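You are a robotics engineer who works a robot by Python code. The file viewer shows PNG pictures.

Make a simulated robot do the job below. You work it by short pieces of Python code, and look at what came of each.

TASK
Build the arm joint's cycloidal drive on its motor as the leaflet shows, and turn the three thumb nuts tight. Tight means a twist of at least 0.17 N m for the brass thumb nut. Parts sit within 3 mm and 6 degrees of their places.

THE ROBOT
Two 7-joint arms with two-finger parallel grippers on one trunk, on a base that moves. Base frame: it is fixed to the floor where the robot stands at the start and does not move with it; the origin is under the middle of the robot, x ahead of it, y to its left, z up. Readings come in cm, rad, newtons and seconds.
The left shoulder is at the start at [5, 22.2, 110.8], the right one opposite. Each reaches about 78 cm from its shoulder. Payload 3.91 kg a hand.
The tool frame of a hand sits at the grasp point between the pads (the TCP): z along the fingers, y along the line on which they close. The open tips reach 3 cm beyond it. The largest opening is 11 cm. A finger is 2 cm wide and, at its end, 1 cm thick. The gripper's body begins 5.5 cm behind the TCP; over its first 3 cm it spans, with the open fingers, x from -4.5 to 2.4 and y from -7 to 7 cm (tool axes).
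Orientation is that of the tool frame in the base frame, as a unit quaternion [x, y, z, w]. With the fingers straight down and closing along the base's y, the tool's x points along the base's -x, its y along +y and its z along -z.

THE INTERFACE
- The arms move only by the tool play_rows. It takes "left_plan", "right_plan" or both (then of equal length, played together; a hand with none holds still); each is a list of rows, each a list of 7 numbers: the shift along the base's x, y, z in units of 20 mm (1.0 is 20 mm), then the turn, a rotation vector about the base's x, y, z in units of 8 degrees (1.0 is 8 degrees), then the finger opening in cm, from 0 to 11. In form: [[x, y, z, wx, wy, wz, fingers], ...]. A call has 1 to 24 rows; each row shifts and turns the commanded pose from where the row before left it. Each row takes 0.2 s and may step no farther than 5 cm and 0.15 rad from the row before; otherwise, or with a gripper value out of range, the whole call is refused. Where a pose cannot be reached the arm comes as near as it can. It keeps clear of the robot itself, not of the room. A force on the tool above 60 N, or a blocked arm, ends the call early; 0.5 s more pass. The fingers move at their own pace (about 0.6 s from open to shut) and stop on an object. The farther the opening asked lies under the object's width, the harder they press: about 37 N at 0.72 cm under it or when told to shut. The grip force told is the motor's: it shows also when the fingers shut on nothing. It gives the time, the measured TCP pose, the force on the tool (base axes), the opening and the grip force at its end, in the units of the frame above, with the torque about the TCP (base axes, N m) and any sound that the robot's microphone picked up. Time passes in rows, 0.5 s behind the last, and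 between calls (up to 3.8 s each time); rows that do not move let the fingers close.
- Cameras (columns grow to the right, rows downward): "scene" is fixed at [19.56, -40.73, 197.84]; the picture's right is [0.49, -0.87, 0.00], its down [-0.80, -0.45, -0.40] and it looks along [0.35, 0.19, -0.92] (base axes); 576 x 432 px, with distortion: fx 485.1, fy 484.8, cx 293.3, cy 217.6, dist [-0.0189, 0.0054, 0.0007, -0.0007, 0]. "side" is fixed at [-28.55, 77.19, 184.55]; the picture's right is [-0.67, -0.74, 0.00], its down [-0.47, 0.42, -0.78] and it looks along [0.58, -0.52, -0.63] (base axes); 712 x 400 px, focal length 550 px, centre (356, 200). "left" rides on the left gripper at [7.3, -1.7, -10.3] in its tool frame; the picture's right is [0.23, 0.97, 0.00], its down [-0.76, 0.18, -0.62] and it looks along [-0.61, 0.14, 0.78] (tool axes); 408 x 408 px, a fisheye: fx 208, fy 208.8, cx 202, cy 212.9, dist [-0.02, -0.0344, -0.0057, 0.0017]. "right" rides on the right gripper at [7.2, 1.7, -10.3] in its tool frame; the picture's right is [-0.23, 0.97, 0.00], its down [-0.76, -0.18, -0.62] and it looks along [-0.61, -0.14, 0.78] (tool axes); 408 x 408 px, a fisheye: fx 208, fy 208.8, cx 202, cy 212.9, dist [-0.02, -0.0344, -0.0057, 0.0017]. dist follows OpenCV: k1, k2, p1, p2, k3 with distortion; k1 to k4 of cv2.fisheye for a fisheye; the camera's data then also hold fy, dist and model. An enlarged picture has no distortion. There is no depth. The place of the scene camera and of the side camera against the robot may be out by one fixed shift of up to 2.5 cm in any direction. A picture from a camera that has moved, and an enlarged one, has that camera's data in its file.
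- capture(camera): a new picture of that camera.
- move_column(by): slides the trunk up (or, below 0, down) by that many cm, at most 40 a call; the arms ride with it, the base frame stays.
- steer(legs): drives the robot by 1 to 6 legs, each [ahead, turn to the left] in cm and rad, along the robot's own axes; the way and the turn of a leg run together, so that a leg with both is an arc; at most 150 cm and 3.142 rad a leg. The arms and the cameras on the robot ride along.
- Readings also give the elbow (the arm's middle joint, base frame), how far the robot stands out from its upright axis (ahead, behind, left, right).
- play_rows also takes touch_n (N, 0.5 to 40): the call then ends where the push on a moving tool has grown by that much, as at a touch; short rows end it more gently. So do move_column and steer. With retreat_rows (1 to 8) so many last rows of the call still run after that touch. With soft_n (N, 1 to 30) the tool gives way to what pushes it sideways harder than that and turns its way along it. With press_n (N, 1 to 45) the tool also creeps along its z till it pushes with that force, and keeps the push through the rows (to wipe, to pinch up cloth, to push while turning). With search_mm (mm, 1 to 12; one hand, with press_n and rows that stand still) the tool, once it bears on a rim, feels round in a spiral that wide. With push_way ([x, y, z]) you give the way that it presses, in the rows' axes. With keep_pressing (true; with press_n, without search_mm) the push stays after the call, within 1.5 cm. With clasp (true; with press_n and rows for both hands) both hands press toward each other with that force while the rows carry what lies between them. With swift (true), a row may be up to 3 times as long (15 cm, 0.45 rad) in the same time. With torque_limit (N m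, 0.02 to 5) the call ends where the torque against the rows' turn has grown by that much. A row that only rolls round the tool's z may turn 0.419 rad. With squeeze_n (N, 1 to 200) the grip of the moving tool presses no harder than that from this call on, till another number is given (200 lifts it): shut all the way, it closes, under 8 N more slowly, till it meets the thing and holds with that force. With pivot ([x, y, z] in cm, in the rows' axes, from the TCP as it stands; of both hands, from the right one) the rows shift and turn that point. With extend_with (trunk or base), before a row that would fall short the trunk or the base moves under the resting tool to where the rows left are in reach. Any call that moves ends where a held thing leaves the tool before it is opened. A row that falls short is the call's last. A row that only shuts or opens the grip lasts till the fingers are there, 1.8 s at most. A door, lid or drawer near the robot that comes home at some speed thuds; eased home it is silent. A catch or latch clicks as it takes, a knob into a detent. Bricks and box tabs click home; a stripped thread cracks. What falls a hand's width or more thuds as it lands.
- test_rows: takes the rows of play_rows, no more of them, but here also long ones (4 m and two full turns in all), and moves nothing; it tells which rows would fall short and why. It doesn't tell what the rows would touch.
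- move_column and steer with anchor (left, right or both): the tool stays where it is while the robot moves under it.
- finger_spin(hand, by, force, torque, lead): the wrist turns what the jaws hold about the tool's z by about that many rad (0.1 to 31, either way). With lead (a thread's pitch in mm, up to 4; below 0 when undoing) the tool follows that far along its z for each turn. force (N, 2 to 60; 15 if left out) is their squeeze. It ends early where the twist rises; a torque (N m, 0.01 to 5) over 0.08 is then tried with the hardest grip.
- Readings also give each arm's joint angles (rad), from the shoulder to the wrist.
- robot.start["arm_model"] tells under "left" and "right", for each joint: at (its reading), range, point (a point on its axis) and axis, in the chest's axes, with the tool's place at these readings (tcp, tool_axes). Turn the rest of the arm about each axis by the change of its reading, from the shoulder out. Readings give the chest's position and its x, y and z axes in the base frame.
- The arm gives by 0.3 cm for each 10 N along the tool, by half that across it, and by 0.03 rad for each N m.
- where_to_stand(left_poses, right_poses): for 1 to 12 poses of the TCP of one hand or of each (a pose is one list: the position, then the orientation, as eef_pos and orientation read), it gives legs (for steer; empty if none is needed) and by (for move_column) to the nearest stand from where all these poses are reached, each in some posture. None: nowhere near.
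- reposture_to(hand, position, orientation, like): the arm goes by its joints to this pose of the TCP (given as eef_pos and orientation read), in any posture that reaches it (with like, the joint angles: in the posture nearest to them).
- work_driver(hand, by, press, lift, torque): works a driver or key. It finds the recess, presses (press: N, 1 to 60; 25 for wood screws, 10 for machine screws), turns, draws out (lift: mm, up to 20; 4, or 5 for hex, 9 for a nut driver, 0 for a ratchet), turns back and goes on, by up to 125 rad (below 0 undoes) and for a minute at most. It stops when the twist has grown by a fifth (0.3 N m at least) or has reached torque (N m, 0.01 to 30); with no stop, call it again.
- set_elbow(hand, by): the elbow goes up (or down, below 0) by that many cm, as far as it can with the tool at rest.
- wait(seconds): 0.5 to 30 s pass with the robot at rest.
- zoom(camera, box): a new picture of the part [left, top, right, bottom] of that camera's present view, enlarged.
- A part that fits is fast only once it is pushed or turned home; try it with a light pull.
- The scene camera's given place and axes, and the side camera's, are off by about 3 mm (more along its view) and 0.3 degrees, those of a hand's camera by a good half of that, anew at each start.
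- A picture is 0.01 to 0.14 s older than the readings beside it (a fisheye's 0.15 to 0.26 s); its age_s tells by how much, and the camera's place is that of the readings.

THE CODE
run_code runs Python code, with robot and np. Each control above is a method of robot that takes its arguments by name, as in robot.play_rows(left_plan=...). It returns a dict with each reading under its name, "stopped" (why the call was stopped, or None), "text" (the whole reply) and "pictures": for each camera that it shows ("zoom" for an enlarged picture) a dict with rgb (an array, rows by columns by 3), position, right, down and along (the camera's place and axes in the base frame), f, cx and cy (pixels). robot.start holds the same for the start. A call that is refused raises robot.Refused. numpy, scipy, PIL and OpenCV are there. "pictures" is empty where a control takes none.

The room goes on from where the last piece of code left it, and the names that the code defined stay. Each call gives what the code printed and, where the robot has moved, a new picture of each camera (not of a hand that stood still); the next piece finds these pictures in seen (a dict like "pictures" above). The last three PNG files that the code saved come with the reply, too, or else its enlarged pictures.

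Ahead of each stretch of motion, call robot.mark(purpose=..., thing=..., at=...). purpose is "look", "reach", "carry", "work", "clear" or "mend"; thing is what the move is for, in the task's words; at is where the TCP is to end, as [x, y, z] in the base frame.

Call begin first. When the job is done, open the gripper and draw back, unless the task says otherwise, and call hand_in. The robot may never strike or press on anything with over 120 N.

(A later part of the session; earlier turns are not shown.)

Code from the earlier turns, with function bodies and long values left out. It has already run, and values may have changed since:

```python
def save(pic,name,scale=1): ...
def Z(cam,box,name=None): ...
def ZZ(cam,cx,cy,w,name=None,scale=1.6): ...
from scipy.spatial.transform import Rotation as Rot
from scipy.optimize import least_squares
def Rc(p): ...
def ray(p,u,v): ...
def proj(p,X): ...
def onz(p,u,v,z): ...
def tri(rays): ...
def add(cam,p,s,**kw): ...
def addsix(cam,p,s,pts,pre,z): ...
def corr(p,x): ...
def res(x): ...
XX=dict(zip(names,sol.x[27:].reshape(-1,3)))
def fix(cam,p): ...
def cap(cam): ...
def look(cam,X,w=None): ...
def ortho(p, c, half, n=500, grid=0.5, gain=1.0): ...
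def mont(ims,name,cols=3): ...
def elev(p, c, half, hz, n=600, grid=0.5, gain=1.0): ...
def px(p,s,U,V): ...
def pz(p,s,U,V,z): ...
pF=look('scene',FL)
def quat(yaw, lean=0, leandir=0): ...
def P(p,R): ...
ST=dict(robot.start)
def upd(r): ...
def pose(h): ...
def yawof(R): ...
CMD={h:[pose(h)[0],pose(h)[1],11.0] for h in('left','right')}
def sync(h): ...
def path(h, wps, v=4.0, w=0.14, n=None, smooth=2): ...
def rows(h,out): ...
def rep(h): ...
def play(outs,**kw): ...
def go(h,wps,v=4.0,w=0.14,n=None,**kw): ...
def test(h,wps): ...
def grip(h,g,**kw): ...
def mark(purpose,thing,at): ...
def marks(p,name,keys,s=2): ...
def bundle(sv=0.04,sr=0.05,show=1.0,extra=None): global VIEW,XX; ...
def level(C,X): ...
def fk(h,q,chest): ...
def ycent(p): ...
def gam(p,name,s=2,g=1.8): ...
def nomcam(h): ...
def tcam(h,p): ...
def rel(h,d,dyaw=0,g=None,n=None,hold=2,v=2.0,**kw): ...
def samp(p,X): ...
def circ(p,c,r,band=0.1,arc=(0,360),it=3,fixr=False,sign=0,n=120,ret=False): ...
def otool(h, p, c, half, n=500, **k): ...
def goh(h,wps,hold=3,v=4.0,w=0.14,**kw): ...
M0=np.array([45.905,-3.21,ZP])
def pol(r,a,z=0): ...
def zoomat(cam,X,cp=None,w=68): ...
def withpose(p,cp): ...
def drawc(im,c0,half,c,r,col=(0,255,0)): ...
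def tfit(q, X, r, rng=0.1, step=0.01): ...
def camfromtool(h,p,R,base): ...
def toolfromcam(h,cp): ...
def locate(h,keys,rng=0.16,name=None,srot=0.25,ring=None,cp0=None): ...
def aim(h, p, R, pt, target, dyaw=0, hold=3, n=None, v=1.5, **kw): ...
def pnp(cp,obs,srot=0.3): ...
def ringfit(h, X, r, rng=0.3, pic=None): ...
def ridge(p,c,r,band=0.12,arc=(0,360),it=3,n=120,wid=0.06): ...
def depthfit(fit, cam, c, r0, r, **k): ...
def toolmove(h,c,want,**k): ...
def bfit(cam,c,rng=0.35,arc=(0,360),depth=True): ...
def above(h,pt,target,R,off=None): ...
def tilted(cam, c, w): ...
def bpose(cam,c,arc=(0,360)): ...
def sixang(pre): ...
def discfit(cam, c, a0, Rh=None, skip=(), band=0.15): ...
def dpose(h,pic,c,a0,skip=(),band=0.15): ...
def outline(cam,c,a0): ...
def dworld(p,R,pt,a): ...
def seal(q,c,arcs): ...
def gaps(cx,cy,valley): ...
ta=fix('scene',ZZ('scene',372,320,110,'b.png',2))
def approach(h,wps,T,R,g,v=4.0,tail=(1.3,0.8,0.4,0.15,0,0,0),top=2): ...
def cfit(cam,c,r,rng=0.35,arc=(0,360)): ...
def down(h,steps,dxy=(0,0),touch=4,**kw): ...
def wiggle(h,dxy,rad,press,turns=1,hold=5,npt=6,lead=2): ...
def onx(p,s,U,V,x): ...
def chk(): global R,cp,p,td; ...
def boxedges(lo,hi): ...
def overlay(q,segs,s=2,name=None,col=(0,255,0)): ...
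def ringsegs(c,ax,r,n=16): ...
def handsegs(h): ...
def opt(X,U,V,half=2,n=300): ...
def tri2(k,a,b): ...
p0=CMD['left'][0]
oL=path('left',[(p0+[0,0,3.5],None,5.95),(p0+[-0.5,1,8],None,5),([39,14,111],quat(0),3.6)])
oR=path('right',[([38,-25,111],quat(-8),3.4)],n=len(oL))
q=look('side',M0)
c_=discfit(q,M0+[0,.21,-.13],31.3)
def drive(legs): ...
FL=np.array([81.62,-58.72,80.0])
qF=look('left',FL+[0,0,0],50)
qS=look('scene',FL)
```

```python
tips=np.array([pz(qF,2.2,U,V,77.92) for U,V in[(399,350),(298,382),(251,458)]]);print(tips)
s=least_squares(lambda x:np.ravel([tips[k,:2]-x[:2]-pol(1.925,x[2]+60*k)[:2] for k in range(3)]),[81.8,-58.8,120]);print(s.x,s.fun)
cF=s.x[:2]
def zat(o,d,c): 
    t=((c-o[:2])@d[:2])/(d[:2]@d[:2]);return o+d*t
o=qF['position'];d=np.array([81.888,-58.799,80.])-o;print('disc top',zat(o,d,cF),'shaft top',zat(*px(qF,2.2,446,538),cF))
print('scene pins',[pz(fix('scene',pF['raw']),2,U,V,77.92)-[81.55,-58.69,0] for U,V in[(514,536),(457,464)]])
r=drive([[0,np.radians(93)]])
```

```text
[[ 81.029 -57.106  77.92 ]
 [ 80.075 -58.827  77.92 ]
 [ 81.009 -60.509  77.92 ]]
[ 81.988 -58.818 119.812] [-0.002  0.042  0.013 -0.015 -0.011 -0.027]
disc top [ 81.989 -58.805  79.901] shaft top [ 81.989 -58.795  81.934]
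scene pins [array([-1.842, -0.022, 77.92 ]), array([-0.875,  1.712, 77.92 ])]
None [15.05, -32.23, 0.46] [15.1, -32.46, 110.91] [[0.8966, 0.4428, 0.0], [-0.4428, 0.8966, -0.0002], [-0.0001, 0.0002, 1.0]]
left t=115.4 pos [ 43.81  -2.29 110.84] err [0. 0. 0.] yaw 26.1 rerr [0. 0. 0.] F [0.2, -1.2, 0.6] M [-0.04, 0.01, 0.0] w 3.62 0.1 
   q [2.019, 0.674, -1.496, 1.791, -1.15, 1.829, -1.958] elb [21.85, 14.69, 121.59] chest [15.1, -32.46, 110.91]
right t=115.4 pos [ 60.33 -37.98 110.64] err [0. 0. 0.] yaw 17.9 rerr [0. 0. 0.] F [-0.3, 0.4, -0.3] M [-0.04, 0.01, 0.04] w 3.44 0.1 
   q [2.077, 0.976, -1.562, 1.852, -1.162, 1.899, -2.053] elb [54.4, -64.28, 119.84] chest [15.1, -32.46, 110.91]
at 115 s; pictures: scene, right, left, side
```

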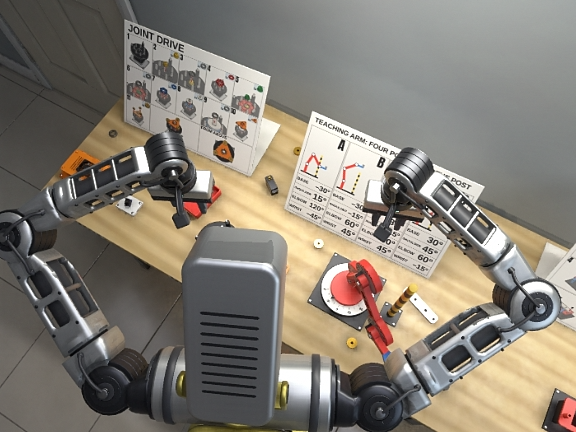

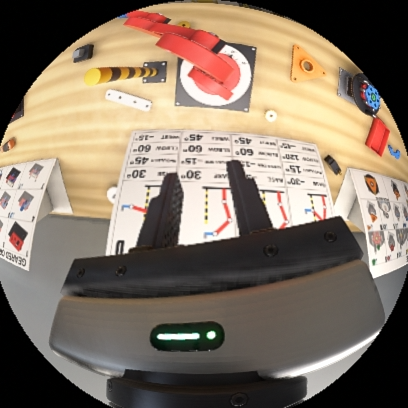

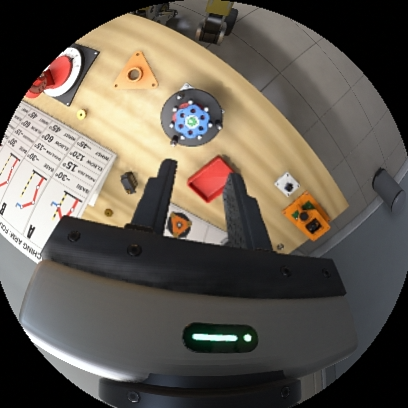

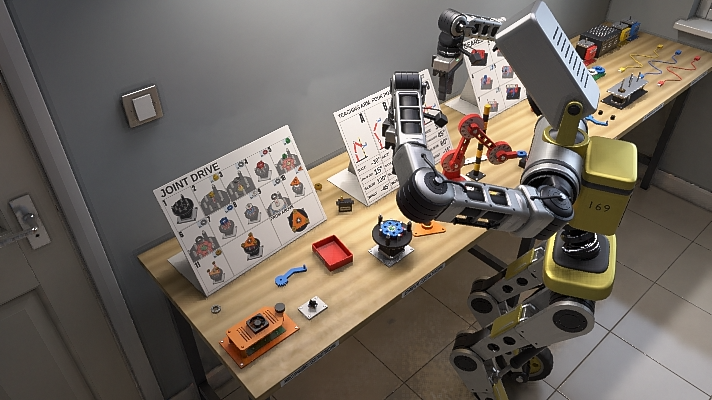

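```python
tv=fix('side',ZZ('side',490,150,130,'a.png',1.6))
def quadpts(a,b,c,d,st=0.6):
    a,b,c,d=map(np.array,(a,b,c,d));n=int(np.linalg.norm(b-a)/st)+1;m=int(np.linalg.norm(d-a)/st)+1
    u=np.linspace(0,1,n)[:,None,None];v=np.linspace(0,1,m)[None,:,None];return ((a*(1-u)+b*u)*(1-v)+(d*(1-u)+c*u)*v).reshape(-1,3)
ENV={'leaf2':quadpts([64.1,-11.3,77.9],[65.35,-53.3,77.9],[80.25,-52.8,104.4],[79.15,-10.9,104.3]),
     'leaf1':quadpts([67.9,1.8,77.9],[65.4,43.8,77.9],[80.2,44.4,104.3],[82.9,2.6,104.3]),
     'leaf3':quadpts([71.4,-76.8,77.9],[71.4,-100,77.9],[86.3,-100,104.3],[86.3,-76.4,104.3]),
     'post':np.array([[53.1,-49,z]+pol(1,a) for z in np.arange(78,102.1,.6) for a in range(0,360,45)]),
     'wall':quadpts([91.3,-100,78],[91.3,50,78],[91.3,50,125],[91.3,-100,125],1.5)}
def chestT():
    return np.array(ST['chest position'],float),Rot.from_matrix(np.array(ST['chest axes'],float).T)
def fkw(h,q,ch=None):
    c,Rb=ch or chestT();p,R,J,TT=fk(h,q,np.zeros(3));m=robot.start['arm_model'][h]
    ax=np.array([(TT[i][0]).apply(m['axis'][i]) for i in range(7)])
    return c+Rb.apply(p),Rb*R,c+Rb.apply(J),Rb.apply(ax)
def ik(h,p,R,q0,ch=None):
    q=np.array(q0,float);lim=np.array(robot.start['arm_model'][h]['range'])
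    for i in range(40):
        a,Ra,J,ax=fkw(h,q,ch);e=np.r_[np.array(p)-a,20*(R*Ra.inv()).as_rotvec()]
        if np.abs(e).max()<0.02:break
        Jc=np.r_[np.cross(ax,a-J).T,20*ax.T];dq=Jc.T@np.linalg.solve(Jc@Jc.T+1.0*np.eye(6),e)
        q=np.clip(q+dq*min(1,0.2/np.abs(dq).max()),lim[:,0],lim[:,1])
    return q,np.abs(e).max()
def dbox(P_,lo,hi): 
    d=np.maximum(np.array(lo)-P_,P_-np.array(hi));return np.linalg.norm(np.maximum(d,0),axis=1)+np.minimum(d.max(1),0)
def dseg(P_,a,b): 
    t=np.clip((P_-a)@(b-a)/((b-a)@(b-a)),0,1);return np.linalg.norm(P_-a-t[:,None]*(b-a),axis=1)
def clear(h,q,w,ch=None,env=None):
    p,R,J,ax=fkw(h,q,ch);s=-1 if h=='left' else 1;best={}
    c,Rb=ch or chestT();inner=ax[5]*(1 if ax[5]@Rb.apply([0,s,0])-0.5*ax[5]@Rb.apply([1,0,0])>0 else -1)
    for nm,E in (env or ENV).items():
        L=R.inv().apply(E-p)
        D={'fing':dbox(L,[-1,-w/2-1.6,-5.5],[1,w/2+1.6,3]),'body':dbox(L,[-2.4,-5.5,-9.6],[2.4,5.5,-5.5]),'bump':dbox(L,[-4.5,-2.5,-9.6],[0,2.5,-5.5]),
           'cam':dbox(L,[3,s*1.9-1.5,-13],[9.6,s*1.9+1.5,-9.6]),'neck':np.maximum(np.linalg.norm(L[:,:2],axis=1)-3.7,np.maximum(L[:,2]+9.6,-16-L[:,2])),
           'wrist':dseg(E,J[5]-0.8*ax[5],J[5]+0.8*ax[5])-3.6,'conn':dseg(E,J[5]+3*inner,J[5]+3.8*inner)-1.0,'fore':dseg(E,J[3],J[5])-4.0,'elb':np.linalg.norm(E-J[3],axis=1)-6.5,'upper':dseg(E,J[1],J[3])-5}
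        k=min(D,key=lambda k:D[k].min());best[nm]=(round(float(D[k].min()),1),k)
    return best
def sim(h,out,ch=None,q0=None,step=1,thr=5):
    q=np.array(ST[h+'_joint angles']) if q0 is None else q0
    for i,(p,R,g) in enumerate(out):
        q,e=ik(h,p,R,q,ch)
        if i%step==0 or i==len(out)-1:
            b=clear(h,q,max(g,2.5),ch);print(i,p.round(1),'yaw %.0f'%yawof(R),'e %.1f'%e,'elb',fkw(h,q,ch)[2][3].round(0),'q7 %.2f'%q[6],{k:v for k,v in b.items() if v[0]<thr})
    return q
FL=np.array([81.68,-58.72,79.9]);T=FL+[0,0,6.6];R1=quat(12)
oF=approach('right',[([68,-58,109],R1,3.4),([78,-63,100],None,None),([81.3,-62,92.5],None,None)],T,R1,3.2,v=3.5,tail=(0.9,0.5,0.15,0,0,0,0),top=1.5)
sim('right',oF+[[FL+[0,0,3.45],R1,3]])
test('right',[([68,-58,109],R1,3.4),([78,-63,100],None,None),([81.3,-62,92.5],None,None),(T,None,None),(FL+[0,0,3.45],None,None)])
```

```text
0 [ 61.  -39.9 110.5] yaw 18 e 0.0 elb [ 54. -66. 119.] q7 -2.09 {}
1 [ 62.1 -42.5 110.3] yaw 17 e 0.0 elb [ 53. -67. 118.] q7 -2.15 {}
2 [ 63.2 -45.4 110. ] yaw 16 e 0.0 elb [ 52. -69. 117.] q7 -2.23 {}
3 [ 64.3 -48.4 109.8] yaw 15 e 0.0 elb [ 51. -71. 116.] q7 -2.32 {}
4 [ 65.5 -51.4 109.5] yaw 14 e 0.1 elb [ 49. -72. 116.] q7 -2.41 {}
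5 [ 66.6 -54.4 109.3] yaw 13 e 0.2 elb [ 48. -73. 115.] q7 -2.50 {}
6 [ 68.  -57.  108.7] yaw 12 e 0.1 elb [ 48. -73. 115.] q7 -2.60 {}
7 [ 69.8 -58.8 107.3] yaw 12 e 0.0 elb [ 48. -73. 115.] q7 -2.69 {}
8 [ 72.  -60.  105.4] yaw 12 e 0.0 elb [ 48. -73. 115.] q7 -2.78 {}
9 [ 74.2 -61.1 103.4] yaw 12 e 0.0 elb [ 49. -72. 115.] q7 -2.86 {}
10 [ 76.4 -62.1 101.3] yaw 12 e 0.0 elb [ 50. -72. 115.] q7 -2.93 {'leaf2': (4.9, 'body')}
11 [ 78.2 -62.6  98.9] yaw 12 e 0.0 elb [ 51. -71. 114.] q7 -2.99 {'leaf2': (4.0, 'body')}
12 [ 79.7 -62.4  96.2] yaw 12 e 0.5 elb [ 52. -70. 114.] q7 -3.00 {'leaf2': (3.9, 'body')}
13 [ 80.8 -61.8  93.3] yaw 12 e 0.8 elb [ 53. -69. 113.] q7 -3.00 {'leaf2': (3.6, 'body')}
14 [ 81.4 -60.6  90.8] yaw 12 e 0.6 elb [ 53. -68. 112.] q7 -3.00 {'leaf2': (2.7, 'body')}
15 [ 81.6 -59.5  89.1] yaw 12 e 0.2 elb [ 54. -67. 112.] q7 -3.00 {'leaf2': (1.9, 'body'), 'wall': (4.8, 'bump')}
16 [ 81.7 -58.7  88. ] yaw 12 e 0.0 elb [ 54. -67. 111.] q7 -3.00 {'leaf2': (1.8, 'body'), 'wall': (4.8, 'bump')}
17 [ 81.7 -58.7  87.4] yaw 12 e 0.0 elb [ 54. -67. 111.] q7 -3.00 {'leaf2': (2.1, 'body'), 'wall': (4.8, 'bump')}
18 [ 81.7 -58.7  87. ] yaw 12 e 0.0 elb [ 54. -67. 111.] q7 -3.00 {'leaf2': (1.8, 'conn'), 'wall': (4.8, 'bump')}
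19 [ 81.7 -58.7  86.6] yaw 12 e 0.0 elb [ 54. -67. 111.] q7 -3.00 {'leaf2': (1.7, 'conn'), 'wall': (4.8, 'bump')}
20 [ 81.7 -58.7  86.5] yaw 12 e 0.0 elb [ 54. -66. 111.] q7 -3.00 {'leaf2': (1.6, 'conn'), 'wall': (4.8, 'bump')}
21 [ 81.7 -58.7  86.5] yaw 12 e 0.0 elb [ 54. -66. 111.] q7 -3.00 {'leaf2': (1.6, 'conn'), 'wall': (4.8, 'bump')}
22 [ 81.7 -58.7  86.5] yaw 12 e 0.0 elb [ 54. -66. 111.] q7 -3.00 {'leaf2': (1.6, 'conn'), 'wall': (4.8, 'bump')}
23 [ 81.7 -58.7  86.5] yaw 12 e 0.0 elb [ 54. -66. 111.] q7 -3.00 {'leaf2': (1.6, 'conn'), 'wall': (4.8, 'bump')}
24 [ 81.7 -58.7  83.4] yaw 12 e 0.3 elb [ 55. -66. 110.] q7 -3.00 {'leaf2': (1.6, 'conn'), 'wall': (4.8, 'bump')}
right hand would fall short: row 3, 4 (row 3: joint 7 at its end (1 is at the shoulder); short by 4.1 cm and 0.0 rad; another posture of the arm reaches the last pose; with extend_with the robot looks for a place from which the rows are in reach)
at 115 s; pictures: scene, side, a.png
```

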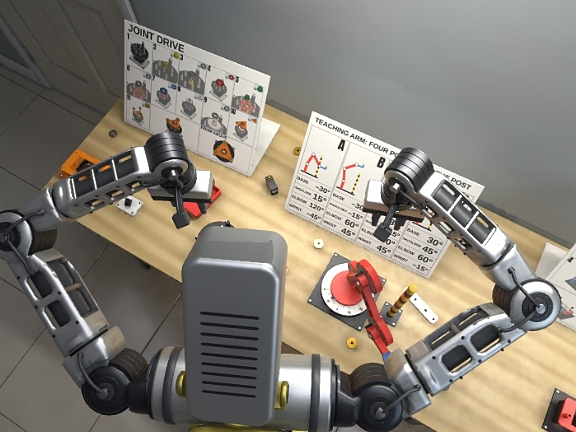

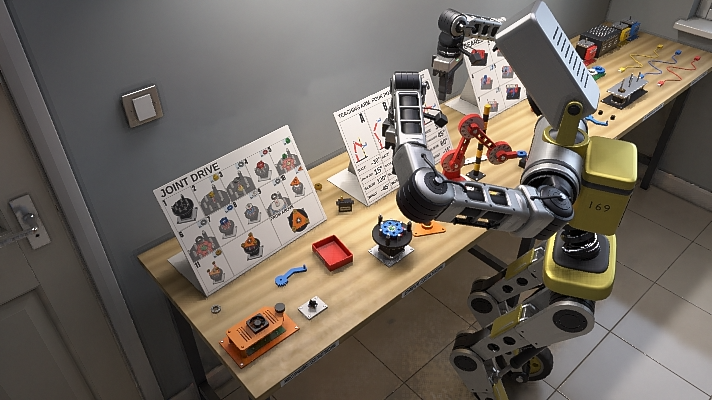

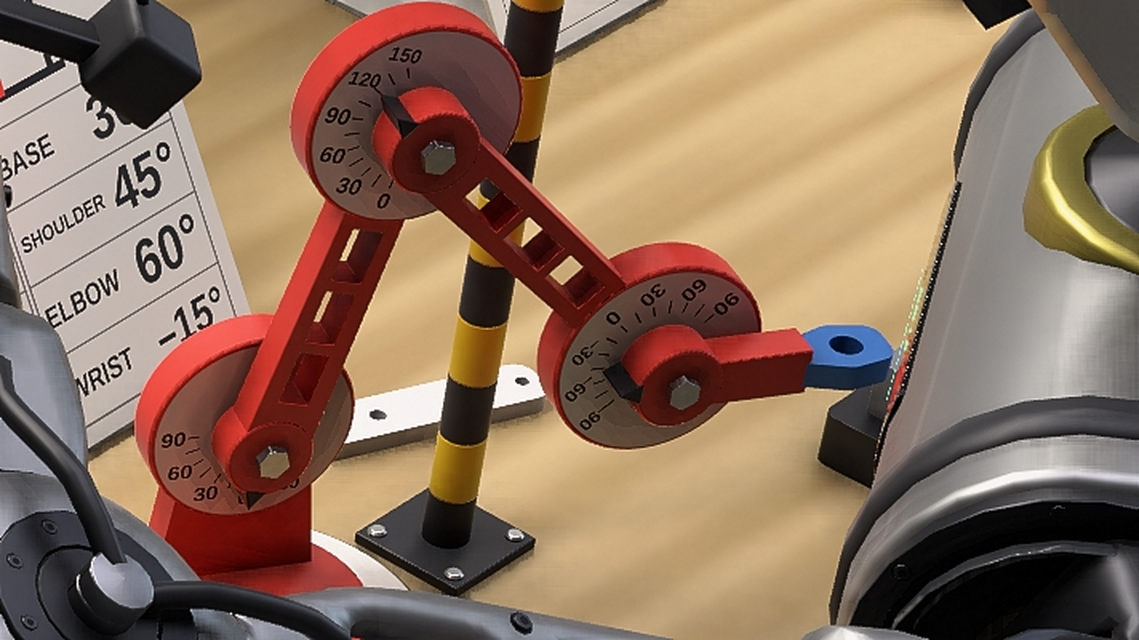

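```python
WH=tri([px(ta,2,543,603),px(tv,1.6,684,395)]);TIP=tri([px(ta,2,765,845),px(tv,1.6,843,345)]);EH=tri([px(ta,2,427,53),px(tv,1.6,438,159)]);SH=tri([px(ta,2,338,37),px(tv,1.6,273,464)]);print(WH,TIP,EH,SH)
WH,TIP,EH,SH=WH[0],TIP[0],EH[0],SH[0];nA=pol(1,150);uA=pol(1,240);ez=np.array([0,0,1.])
def discpts(c,r,d0,d1): return np.array([c-nA*d+rr*(np.cos(a)*uA+np.sin(a)*ez) for d in np.arange(d0,d1+.01,.45) for rr in np.arange(r,0,-.6) for a in np.linspace(0,6.28,int(rr*10)+3)])
def barpts(a,b,hw,d0,d1):
    n=int(np.linalg.norm(b-a)/.5)+1;u=(b-a)/np.linalg.norm(b-a);u-=nA*(u@nA);v=np.cross(nA,u)
    return np.array([a+((b-a)-nA*((b-a)@nA))*t-nA*d+v*s for t in np.linspace(0,1,n) for d in(d0,(d0+d1)/2,d1) for s in(-hw,0,hw)])
ENV['teach']=np.r_[discpts(WH,.6,0,.4),discpts(WH,1.6,.4,2.2),discpts(WH,3.6,2.2,4),barpts(WH,WH+uA*9,1,.4,2.2),barpts(EH,WH,1.1,.4,2.2),discpts(EH,.6,0,.4),discpts(EH,1.7,.4,2.2),discpts(EH,3.8,2.2,4),barpts(SH,EH,1.1,.4,2.2),discpts(SH,1.7,0,2.2),discpts(SH,3.8,2.2,4),
  np.array([[52.4,-36.55,z]+pol(r_,a) for r_,z in((6.2,80),(4.2,81.5),(2,81.5)) for a in range(0,360,6)])]
im=overlay(tv,[(a,a+[0,0,.03]) for a in ENV['teach'][::3]],1.6,'a.png')
R1=quat(-1)
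oF=approach('right',[([68,-58,109],R1,3.4),([78,-62.5,100],None,None),([81.3,-62,92],None,None)],T,R1,3.2,v=3.5,tail=(0.7,0.3,0.1,0,0,0,0),top=1.2)
sim('right',oF+[[FL+[0,0,3.45],R1,3]],step=2)
test('right',[([68,-58,109],R1,3.4),([78,-62.5,100],None,None),([81.3,-62,92],None,None),(T,None,None),(FL+[0,0,3.45],None,None)])
```

```text
(array([ 42.09 , -45.765,  91.398]), [0.029, 0.029]) (array([ 39.911, -51.794,  91.811]), [0.005, 0.005]) (array([ 48.579, -38.549, 100.804]), [0.02, 0.02]) (array([ 51.813, -36.425,  87.777]), [0.018, 0.018])
0 [ 61.  -39.9 110.5] yaw 17 e 0.0 elb [ 54. -66. 119.] q7 -2.07 {}
2 [ 63.2 -45.5 110. ] yaw 11 e 0.0 elb [ 52. -69. 117.] q7 -2.15 {}
4 [ 65.5 -51.4 109.5] yaw 5 e 0.0 elb [ 49. -72. 116.] q7 -2.26 {}
6 [ 68.  -57.  108.7] yaw -0 e 0.1 elb [ 48. -73. 115.] q7 -2.38 {}
8 [ 72.1 -59.8 105.3] yaw -1 e 0.0 elb [ 48. -73. 115.] q7 -2.55 {}
10 [ 76.5 -61.7 101.1] yaw -1 e 0.0 elb [ 50. -72. 115.] q7 -2.70 {'leaf2': (4.3, 'body')}
12 [ 79.7 -62.2  95.9] yaw -1 e 0.0 elb [ 52. -70. 114.] q7 -2.79 {'leaf2': (3.8, 'body')}
14 [ 81.3 -60.7  90.5] yaw -1 e 0.0 elb [ 54. -68. 113.] q7 -2.81 {'leaf2': (2.5, 'body')}
16 [ 81.7 -58.7  87.7] yaw -1 e 0.0 elb [ 54. -67. 112.] q7 -2.78 {'leaf2': (2.2, 'wrist')}
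18 [ 81.7 -58.7  86.8] yaw -1 e 0.0 elb [ 54. -66. 112.] q7 -2.78 {'leaf2': (1.7, 'conn')}
20 [ 81.7 -58.7  86.5] yaw -1 e 0.0 elb [ 54. -66. 111.] q7 -2.78 {'leaf2': (1.6, 'conn')}
22 [ 81.7 -58.7  86.5] yaw -1 e 0.0 elb [ 54. -66. 111.] q7 -2.78 {'leaf2': (1.6, 'conn')}
24 [ 81.7 -58.7  83.4] yaw -1 e 0.0 elb [ 55. -66. 110.] q7 -2.80 {'leaf2': (1.6, 'conn')}
every row is in reach
at 115 s; pictures: scene, side, a.png
```

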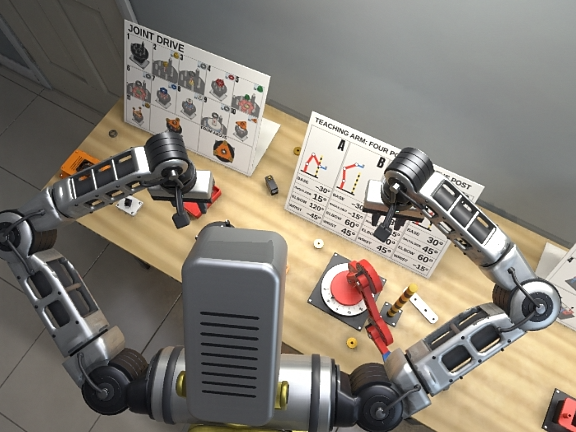

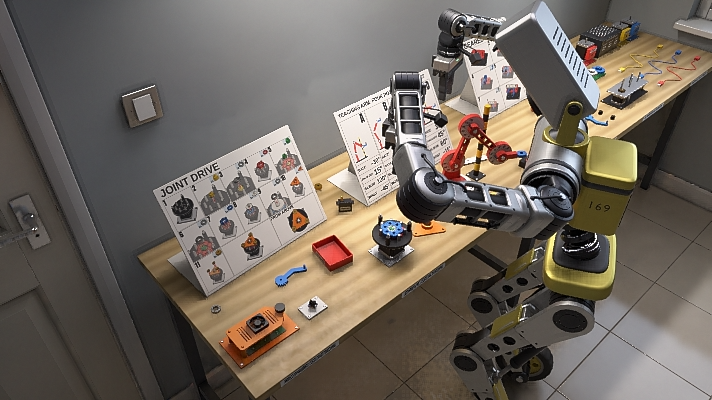

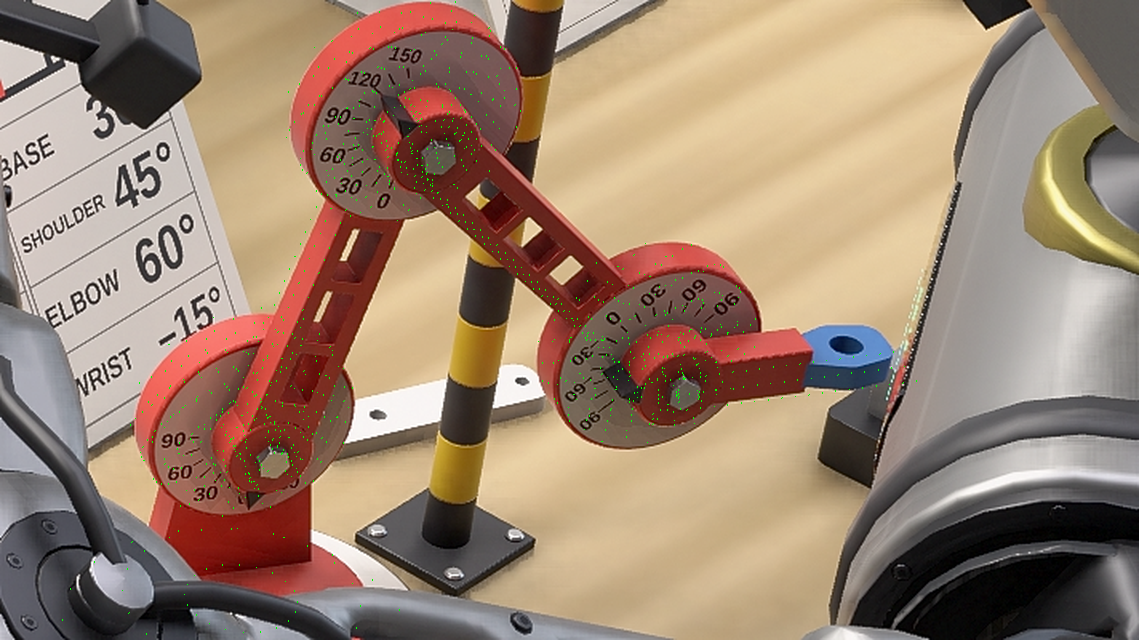

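```python
mark('reach','output flange',[81.7,-58.7,83.4])
T=FL+[0,-0.5,6.3]
oF=approach('right',[([68,-58,109],R1,3.4),([78,-62.5,100],None,None),([81.3,-62,92],None,None)],T,R1,3.4,v=3.5,tail=(0.7,0.3,0.1,0,0,0,0),top=1.2)
r=play({'right':oF})
print(clear('right',np.array(ST['right_joint angles']),3.4))
tf=ZZ('right',204,168,90);gam(tf,'a.png',2,1.0)
save(look('scene',[81,-56,100],96),'b.png',1.6)
```

```text
right t=120.2 pos [ 81.8  -59.28  86.11] err [ 0.12 -0.06 -0.09] yaw -1.1 rerr [ 0.    0.   -0.15] F [0.0, 0.7, -0.8] M [-0.03, -0.04, 0.02] w 3.44 0.0 
   q [1.665, 1.089, -1.969, 0.986, -1.354, 1.333, -2.801] elb [54.46, -66.45, 111.45] chest [15.06, -32.46, 110.91]
stopped: None ["right joints allow a turn about the tool's z of: [5.76, -0.175]", 'stops so far: 1']
{'leaf2': (2.0, 'conn'), 'leaf1': (56.0, 'body'), 'leaf3': (11.8, 'body'), 'post': (10.9, 'upper'), 'wall': (5.0, 'bump'), 'teach': (13.8, 'upper')}
at 120 s; pictures: scene, right, side, a.png, b.png
```

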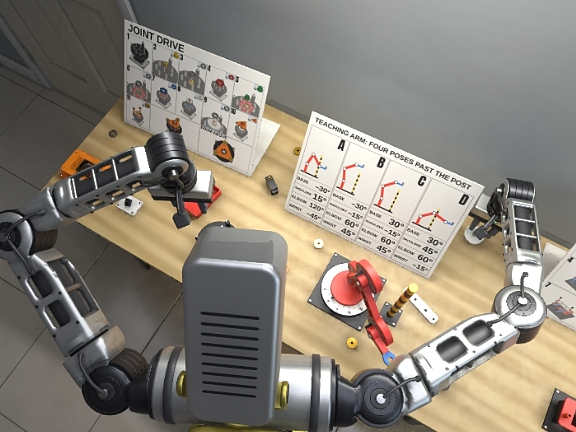

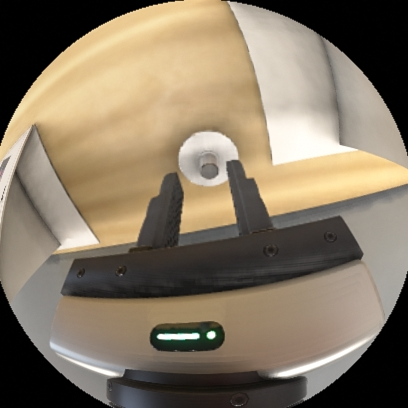

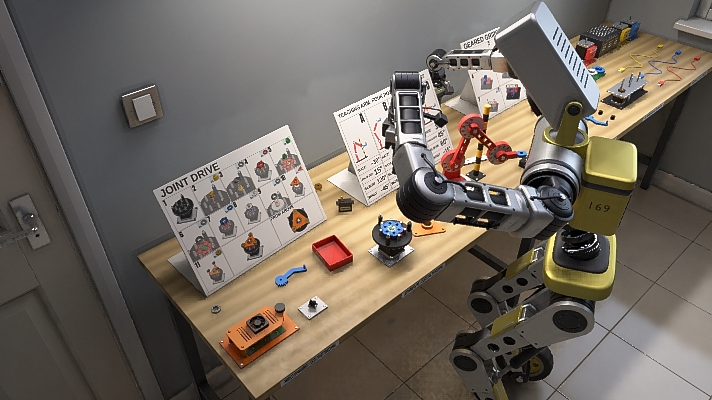

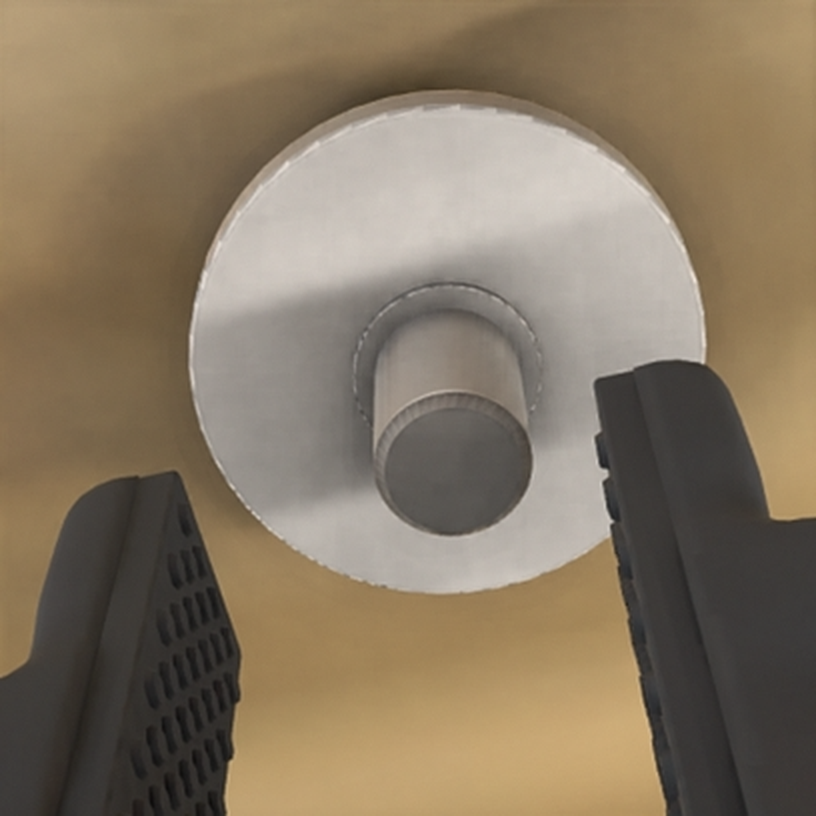

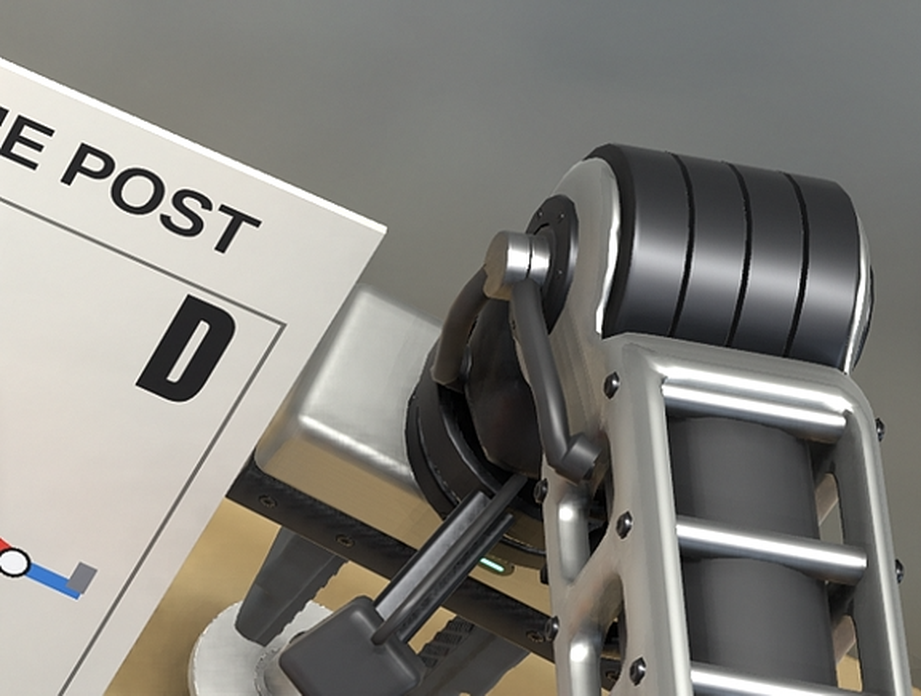

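```python
tq=tcam('right',tf)
cd=circ(tq,[0,0.5,6.25],2.6,0.2,arc=(90,290));ct=circ(tq,[0,0.5,4.22],0.66,0.15);print(cd,ct)
print('scene r',circ(fix('scene',pF['raw']),[81.64,-58.71,79.9],2.6,0.15,arc=(-100,100)))
c=(cd[0]+ct[0])/2;c[2]=6.25
r=toolmove('right',c+CMD['right'][1].inv().apply([0.08,0,0]),[0,0,3.45],g=2.6,n=5,hold=2)
tf=ZZ('right',204,178,90);tq=tcam('right',tf)
cd=circ(tq,[0,0,3.45],2.6,0.3,arc=(140,220));ct=circ(tq,[0,0,1.42],0.66,0.25);print(cd,ct)
gam(tf,'a.png',2,1.0)
```

```text
(array([-0.103,  0.399,  6.25 ]), 2.6217, 0.77) (array([-0.125,  0.402,  4.22 ]), 0.7349, 0.95)
scene r (array([ 81.675, -58.726,  79.9  ]), 2.5885, 0.98)
right t=121.7 pos [ 82.11 -58.81  83.52] err [0.229 0.012 0.12 ] yaw -1.3 rerr [ 0.    0.   -0.26] F [0.0, -0.1, -0.6] M [-0.01, 0.0, -0.02] w 2.65 0.0 
   q [1.59, 1.054, -1.963, 0.942, -1.333, 1.274, -2.812] elb [55.07, -65.19, 110.28] chest [15.06, -32.47, 110.91]
stopped: None ["right joints allow a turn about the tool's z of: [5.76, -0.175]", 'stops so far: 1']
(array([ 0.217, -0.044,  3.45 ]), 2.6212, 0.82) (array([ 0.19, -0.04,  1.42]), 0.7243, 0.83)
at 122 s; pictures: scene, right, side, a.png
```

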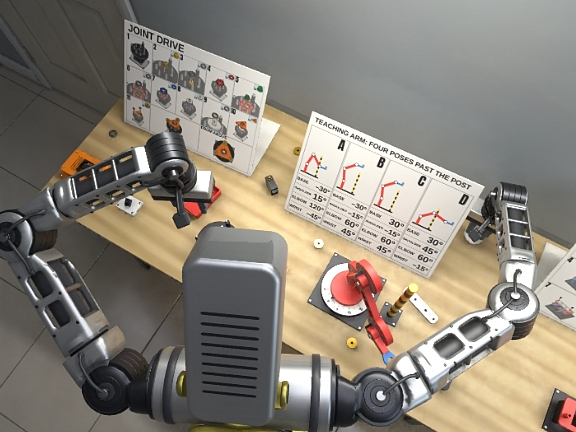

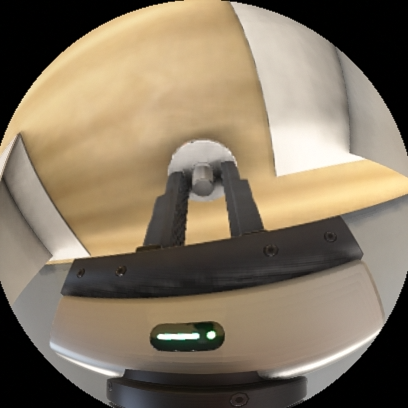

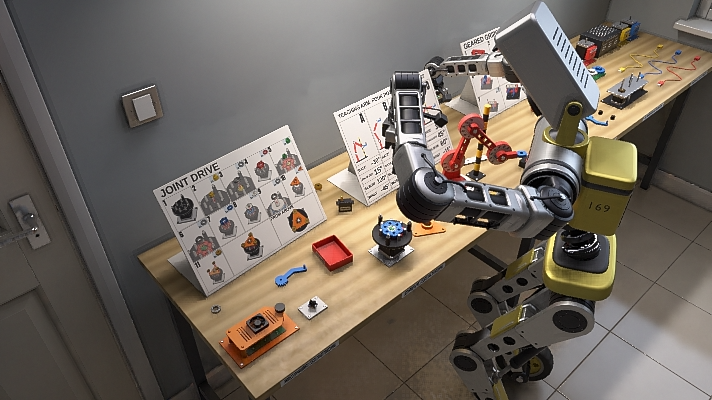

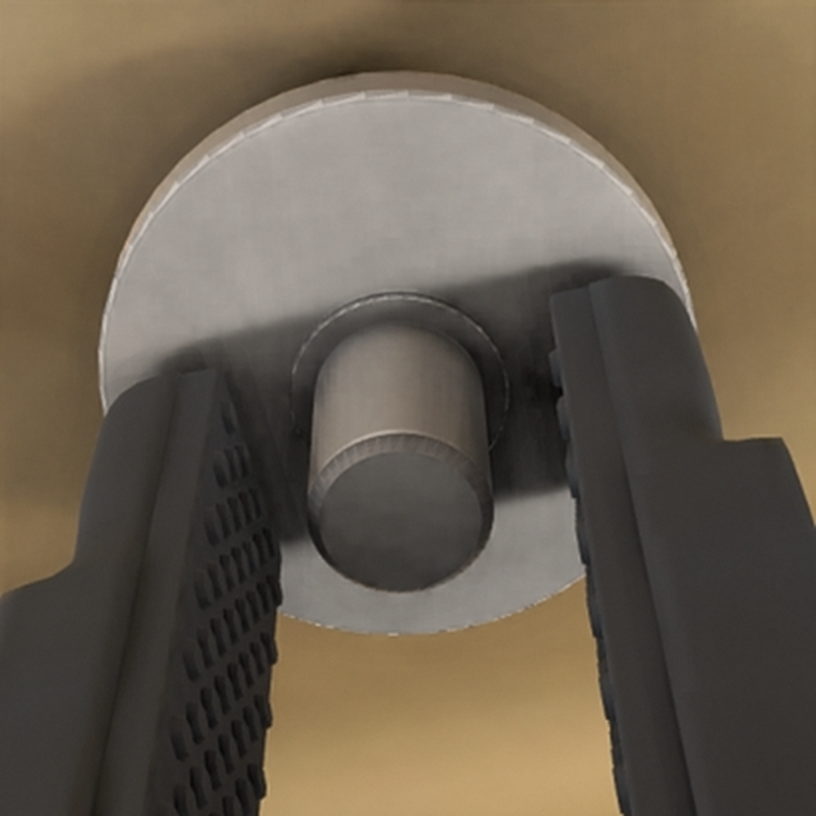

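```python
p0,R0,_=CMD['right'];p1=p0+R0.apply([0.18,-0.04,0])
r=play({'right':[[p1,R0,2.3],[p1,R0,2.0],[p1,R0,0]]},squeeze_n=22)
tf=ZZ('right',204,178,90);gam(tf,'a.png',2,1.0)
assert 1.2<ST['right_gripper_width']<1.6
c,Rb=chestT();TR=c+Rb.apply([40,-24,0]);TR[2]=113
mark('carry','output flange',[45.9,-3.2,90.3])
oB=path('right',[(p1+[0,-0.3,3],None,None),([81.2,-62,92],None,None),([78,-62.5,101],None,None),([70,-60,110],None,None),(TR,quat(10),None)],v=3.5)
sim('right',oB,step=3);print(TR)
r=play({'right':oB})
```

```text
right t=123.2 pos [ 81.87 -58.9   83.54] err [ 0.169 -0.041  0.14 ] yaw -1.3 rerr [ 0.    0.   -0.26] F [-0.5, 0.4, 0.0] M [0.0, -0.02, 0.02] w 1.32 21.6 
   q [1.593, 1.063, -1.965, 0.956, -1.337, 1.272, -2.808] elb [54.73, -65.89, 110.61] chest [15.06, -32.46, 110.91]
stopped: None ["right joints allow a turn about the tool's z of: [5.76, -0.175]", 'stops so far: 1']
0 [ 81.7 -59.2  85.4] yaw -1 e 0.0 elb [ 55. -66. 111.] q7 -2.80 {'leaf2': (1.8, 'conn')}
3 [ 80.4 -62.   93.9] yaw -1 e 0.0 elb [ 52. -69. 114.] q7 -2.81 {'leaf2': (3.5, 'body')}
6 [ 76.5 -62.  102.5] yaw -1 e 0.0 elb [ 50. -71. 115.] q7 -2.71 {}
9 [ 70.5 -59.6 109.2] yaw -1 e 0.0 elb [ 48. -73. 116.] q7 -2.51 {}
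12 [ 66.9 -51.4 111.1] yaw 3 e 0.0 elb [ 49. -71. 118.] q7 -2.28 {}
15 [ 63.7 -42.4 112.2] yaw 7 e 0.0 elb [ 52. -67. 121.] q7 -2.08 {}
18 [ 61.5 -36.3 113. ] yaw 10 e 0.0 elb [ 53. -63. 124.] q7 -1.98 {}
[ 61.549 -36.308 113.   ]
right t=127.5 pos [ 61.51 -35.99 113.03] err [-0.039  0.318  0.03 ] yaw 10.2 rerr [-0.12  0.1   0.21] F [0.5, -0.6, -0.3] M [0.0, 0.02, 0.0] w 1.32 21.8 
   q [2.281, 0.866, -1.794, 1.723, -1.07, 1.827, -1.993] elb [53.09, -62.1, 124.09] chest [15.07, -32.47, 110.87]
stopped: None ["right joints allow a turn about the tool's z of: [5.236, -1.047]", 'stops so far: 1']
at 127 s; pictures: scene, right, side, a.png
```

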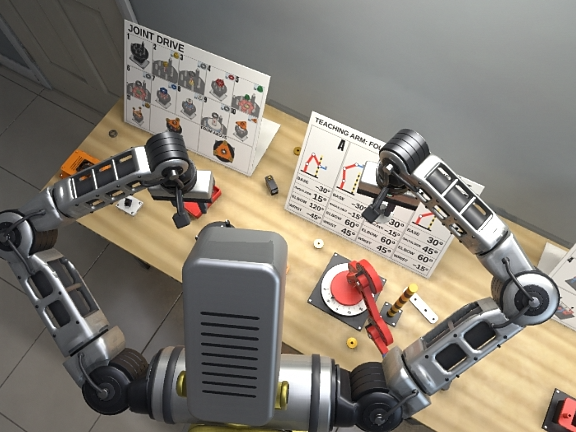

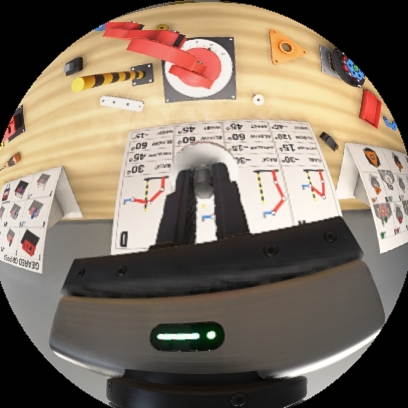

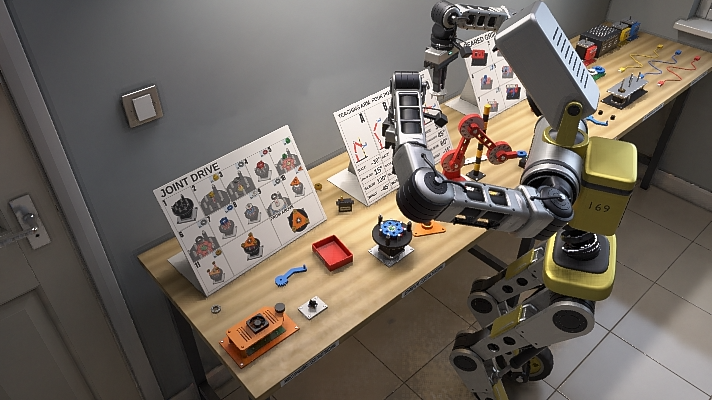

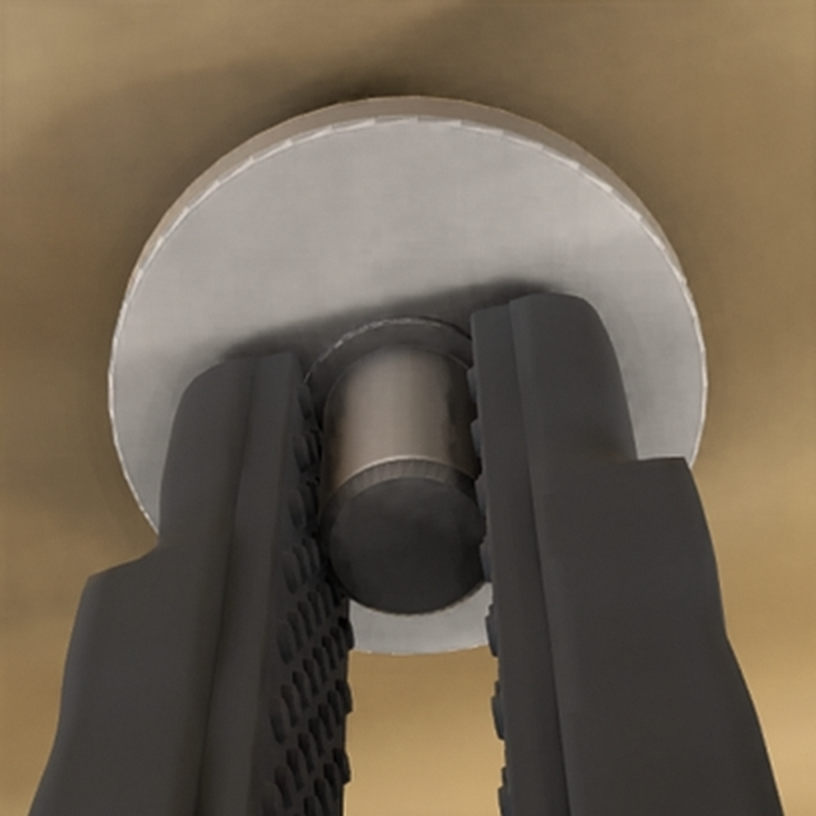

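```python
ENV['servo']=np.array([[x,y,z] for x in np.arange(66,70.6,.5) for y in np.arange(-7.5,-3,.5) for z in(80,82,83)])
ENV['motor']=np.array([M0+pol(r_,a,z) for r_,z in((5.6,-2.1),(5.25,.65),(5,1.65)) for a in ([0,120,240] if z>0 else range(0,360,8))])
N3=np.array([81.2,-5.97,79.28]);N1=XX['N1'].copy();N2=XX['N2'].copy();B3=np.array([60.18,43.85,78.57])
def simmin(h,out,ch,q0):
    q=np.array(q0);worst=(99,);emax=0
    for i,(p,R,g) in enumerate(out):
        q,e=ik(h,p,R,q,ch);emax=max(emax,e);b=clear(h,q,g,ch);k=min(b,key=lambda k:b[k][0])
        if b[k][0]<worst[0]:worst=(b[k][0],k,b[k][1],p.round(1))
    return q,round(emax,1),worst
def lin(wps,st=1.5):
    out=[]
    for (a,Ra),(b,Rb_) in zip(wps[:-1],wps[1:]):
        a=np.array(a,float);b=np.array(b,float);n=int(max(np.linalg.norm(b-a)/st,(Rb_*Ra.inv()).magnitude()/.1))+1
        out+=[[a+(b-a)*t,Rot.from_rotvec((Rb_*Ra.inv()).as_rotvec()*t)*Ra,3.4] for t in np.arange(1,n+1)/n]
    return out
for (bx,by,th) in((14.5,-1,-32),(14.5,-4,-32),(14.5,-4,-40),(14.5,0,-40)):
    ch=(np.array([bx,by,110.9]),Rot.from_euler('z',th,degrees=True))
    q=ik('left',[50,5,95],quat(0),[1.6,.4,-1.6,2,-1.6,1.6,-2],ch)[0]
    for yw in(0,-15):
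        q2,e,w=simmin('left',lin([([60,-2,92],quat(yw)),([68,-4.3,88],quat(yw)),([80,-4.5,86],quat(yw)),(N3+[0,0,4.5],quat(yw)),(N3+[0,0,2.3],quat(yw))]),ch,q)
        print((bx,by,th),'N3',yw,e,w,q2.round(2))
    qm,e=ik('left',M0+[0,0,4],quat(0),q,ch);print('   L motor',e.round(2),qm.round(2),fkw('left',qm,ch)[2][3].round(0))
    qb,e,w=simmin('left',lin([([50,20,97],quat(0)),(B3+[0,0,10],quat(45)),(B3+[0,0,2.5],quat(45))]),ch,qm);print('   B3',e,w,qb.round(2))
    q=ik('right',M0+[0,0,4],quat(-30),[1.5,.3,-1.5,1.5,-1.6,1.6,-2],ch)[0];print('   R motor',q.round(2),fkw('right',q,ch)[2][3].round(0))
    q1,e,w=simmin('right',lin([([55,-20,97],quat(-30)),(N1+[0,0,10],quat(-30)),(N1+[0,0,2.3],quat(-30))]),ch,q);print('   N1',e,w,q1.round(2))
```

```text
(14.5, -1, -32) N3 0 0.0 (1.1, 'leaf2', 'body', array([73.3, -4.4, 87.1])) [ 1.4   0.53 -1.61  0.76 -1.58  1.38 -2.35]
(14.5, -1, -32) N3 -15 0.0 (0.7, 'leaf2', 'body', array([73.3, -4.4, 87.1])) [ 1.4   0.53 -1.61  0.76 -1.59  1.38 -2.61]
   L motor 0.01 [ 1.56  0.86 -1.61  2.44 -1.61  1.54 -1.01] [ 59.  22. 111.]
   B3 0.4 (2.3, 'leaf1', 'fing', array([60.2, 43.8, 81.1])) [ 1.75  2.14 -1.98  1.65 -1.69  1.32 -2.25]
   R motor [ 1.49 -0.23 -1.55  1.61 -1.64  1.61 -1.34] [ 36. -30. 109.]
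   N1 0.0 (2.5, 'leaf2', 'fing', array([ 59.6, -24.4,  81.6])) [ 1.36 -0.03 -1.6   0.98 -1.73  1.44 -2.15]
(14.5, -4, -32) N3 0 0.0 (1.1, 'leaf2', 'body', array([73.3, -4.4, 87.1])) [ 1.4   0.64 -1.62  0.87 -1.58  1.37 -2.35]
(14.5, -4, -32) N3 -15 0.0 (0.7, 'leaf2', 'body', array([73.3, -4.4, 87.1])) [ 1.4   0.64 -1.62  0.87 -1.58  1.37 -2.61]
   L motor 0.11 [ 1.56  0.99 -1.62  2.51 -1.62  1.54 -1.05] [ 58.  23. 111.]
   B3 0.0 (2.3, 'leaf1', 'fing', array([60.2, 43.8, 81.1])) [ 1.78  2.15 -1.98  1.55 -1.68  1.33 -2.36]
   R motor [ 1.49 -0.32 -1.55  1.54 -1.65  1.61 -1.32] [ 36. -30. 109.]
   N1 0.0 (2.5, 'leaf2', 'fing', array([ 59.6, -24.4,  81.6])) [ 1.36 -0.09 -1.61  0.98 -1.73  1.44 -2.1 ]
(14.5, -4, -40) N3 0 0.0 (1.1, 'leaf2', 'body', array([73.3, -4.4, 87.1])) [ 1.4   0.91 -1.65  1.09 -1.56  1.33 -2.26]
(14.5, -4, -40) N3 -15 0.0 (0.7, 'leaf2', 'body', array([73.3, -4.4, 87.1])) [ 1.4   0.91 -1.65  1.09 -1.56  1.33 -2.52]
   L motor 3.4 [ 1.57  1.2  -1.63  2.51 -1.63  1.54 -1.01] [ 60.  22. 111.]
   B3 0.1 (2.3, 'leaf1', 'fing', array([60.2, 43.8, 81.1])) [ 1.88  2.38 -1.91  1.53 -1.79  1.44 -2.46]
   R motor [ 1.5  -0.4  -1.56  1.43 -1.64  1.6  -1.42] [ 33. -31. 109.]
   N1 0.0 (2.4, 'leaf2', 'fing', array([ 59.6, -24.4,  81.6])) [ 1.36 -0.34 -1.63  0.69 -1.71  1.43 -2.27]
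(14.5, 0, -40) N3 0 0.0 (1.1, 'leaf2', 'body', array([73.3, -4.4, 87.1])) [ 1.4   0.79 -1.63  0.99 -1.57  1.35 -2.24]
(14.5, 0, -40) N3 -15 0.0 (0.7, 'leaf2', 'body', array([73.3, -4.4, 87.1])) [ 1.39  0.79 -1.63  0.99 -1.58  1.35 -2.5 ]
   L motor 0.27 [ 1.56  1.01 -1.62  2.51 -1.62  1.54 -0.93] [ 62.  21. 111.]
   B3 1.4 (2.3, 'leaf1', 'fing', array([60.2, 43.8, 81.1])) [ 1.86  2.39 -1.93  1.68 -1.8   1.43 -2.32]
   R motor [ 1.5  -0.34 -1.56  1.52 -1.64  1.61 -1.46] [ 33. -29. 109.]
   N1 0.0 (2.4, 'leaf2', 'fing', array([ 59.6, -24.4,  81.6])) [ 1.36 -0.28 -1.61  0.67 -1.71  1.43 -2.35]
at 127 s; pictures: none, as the robot has not moved
```

```python
mark('carry','output flange',[45.9,-3.2,90.3])
r=drive([[0,np.radians(66.5)],[31.5,0],[0,np.radians(-102)]])
```

```text
None [12.89, -2.23, -0.145] [12.53, -2.05, 110.69] [[0.99, -0.141, 0.0], [0.141, 0.99, -0.0001], [0.0, 0.0001, 1.0]]
left t=136.9 pos [ 53.44   6.66 110.73] err [0. 0. 0.] yaw -8.3 rerr [0. 0. 0.] F [-0.8, 0.3, -0.6] M [0.0, 0.0, -0.01] w 3.62 0.0 
   q [2.021, 0.67, -1.494, 1.787, -1.15, 1.833, -1.96] elb [44.67, 33.04, 121.76] chest [12.53, -2.05, 110.69]
right t=136.9 pos [ 48.98 -31.18 113.25] err [0. 0. 0.] yaw -24.1 rerr [0. 0. 0.] F [0.9, -0.7, 0.7] M [0.02, -0.02, -0.06] w 1.32 21.4 
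   q [2.278, 0.867, -1.787, 1.723, -1.072, 1.831, -1.991] elb [27.26, -48.38, 123.91] chest [12.53, -2.05, 110.69]
at 137 s; pictures: scene, right, left, side
```

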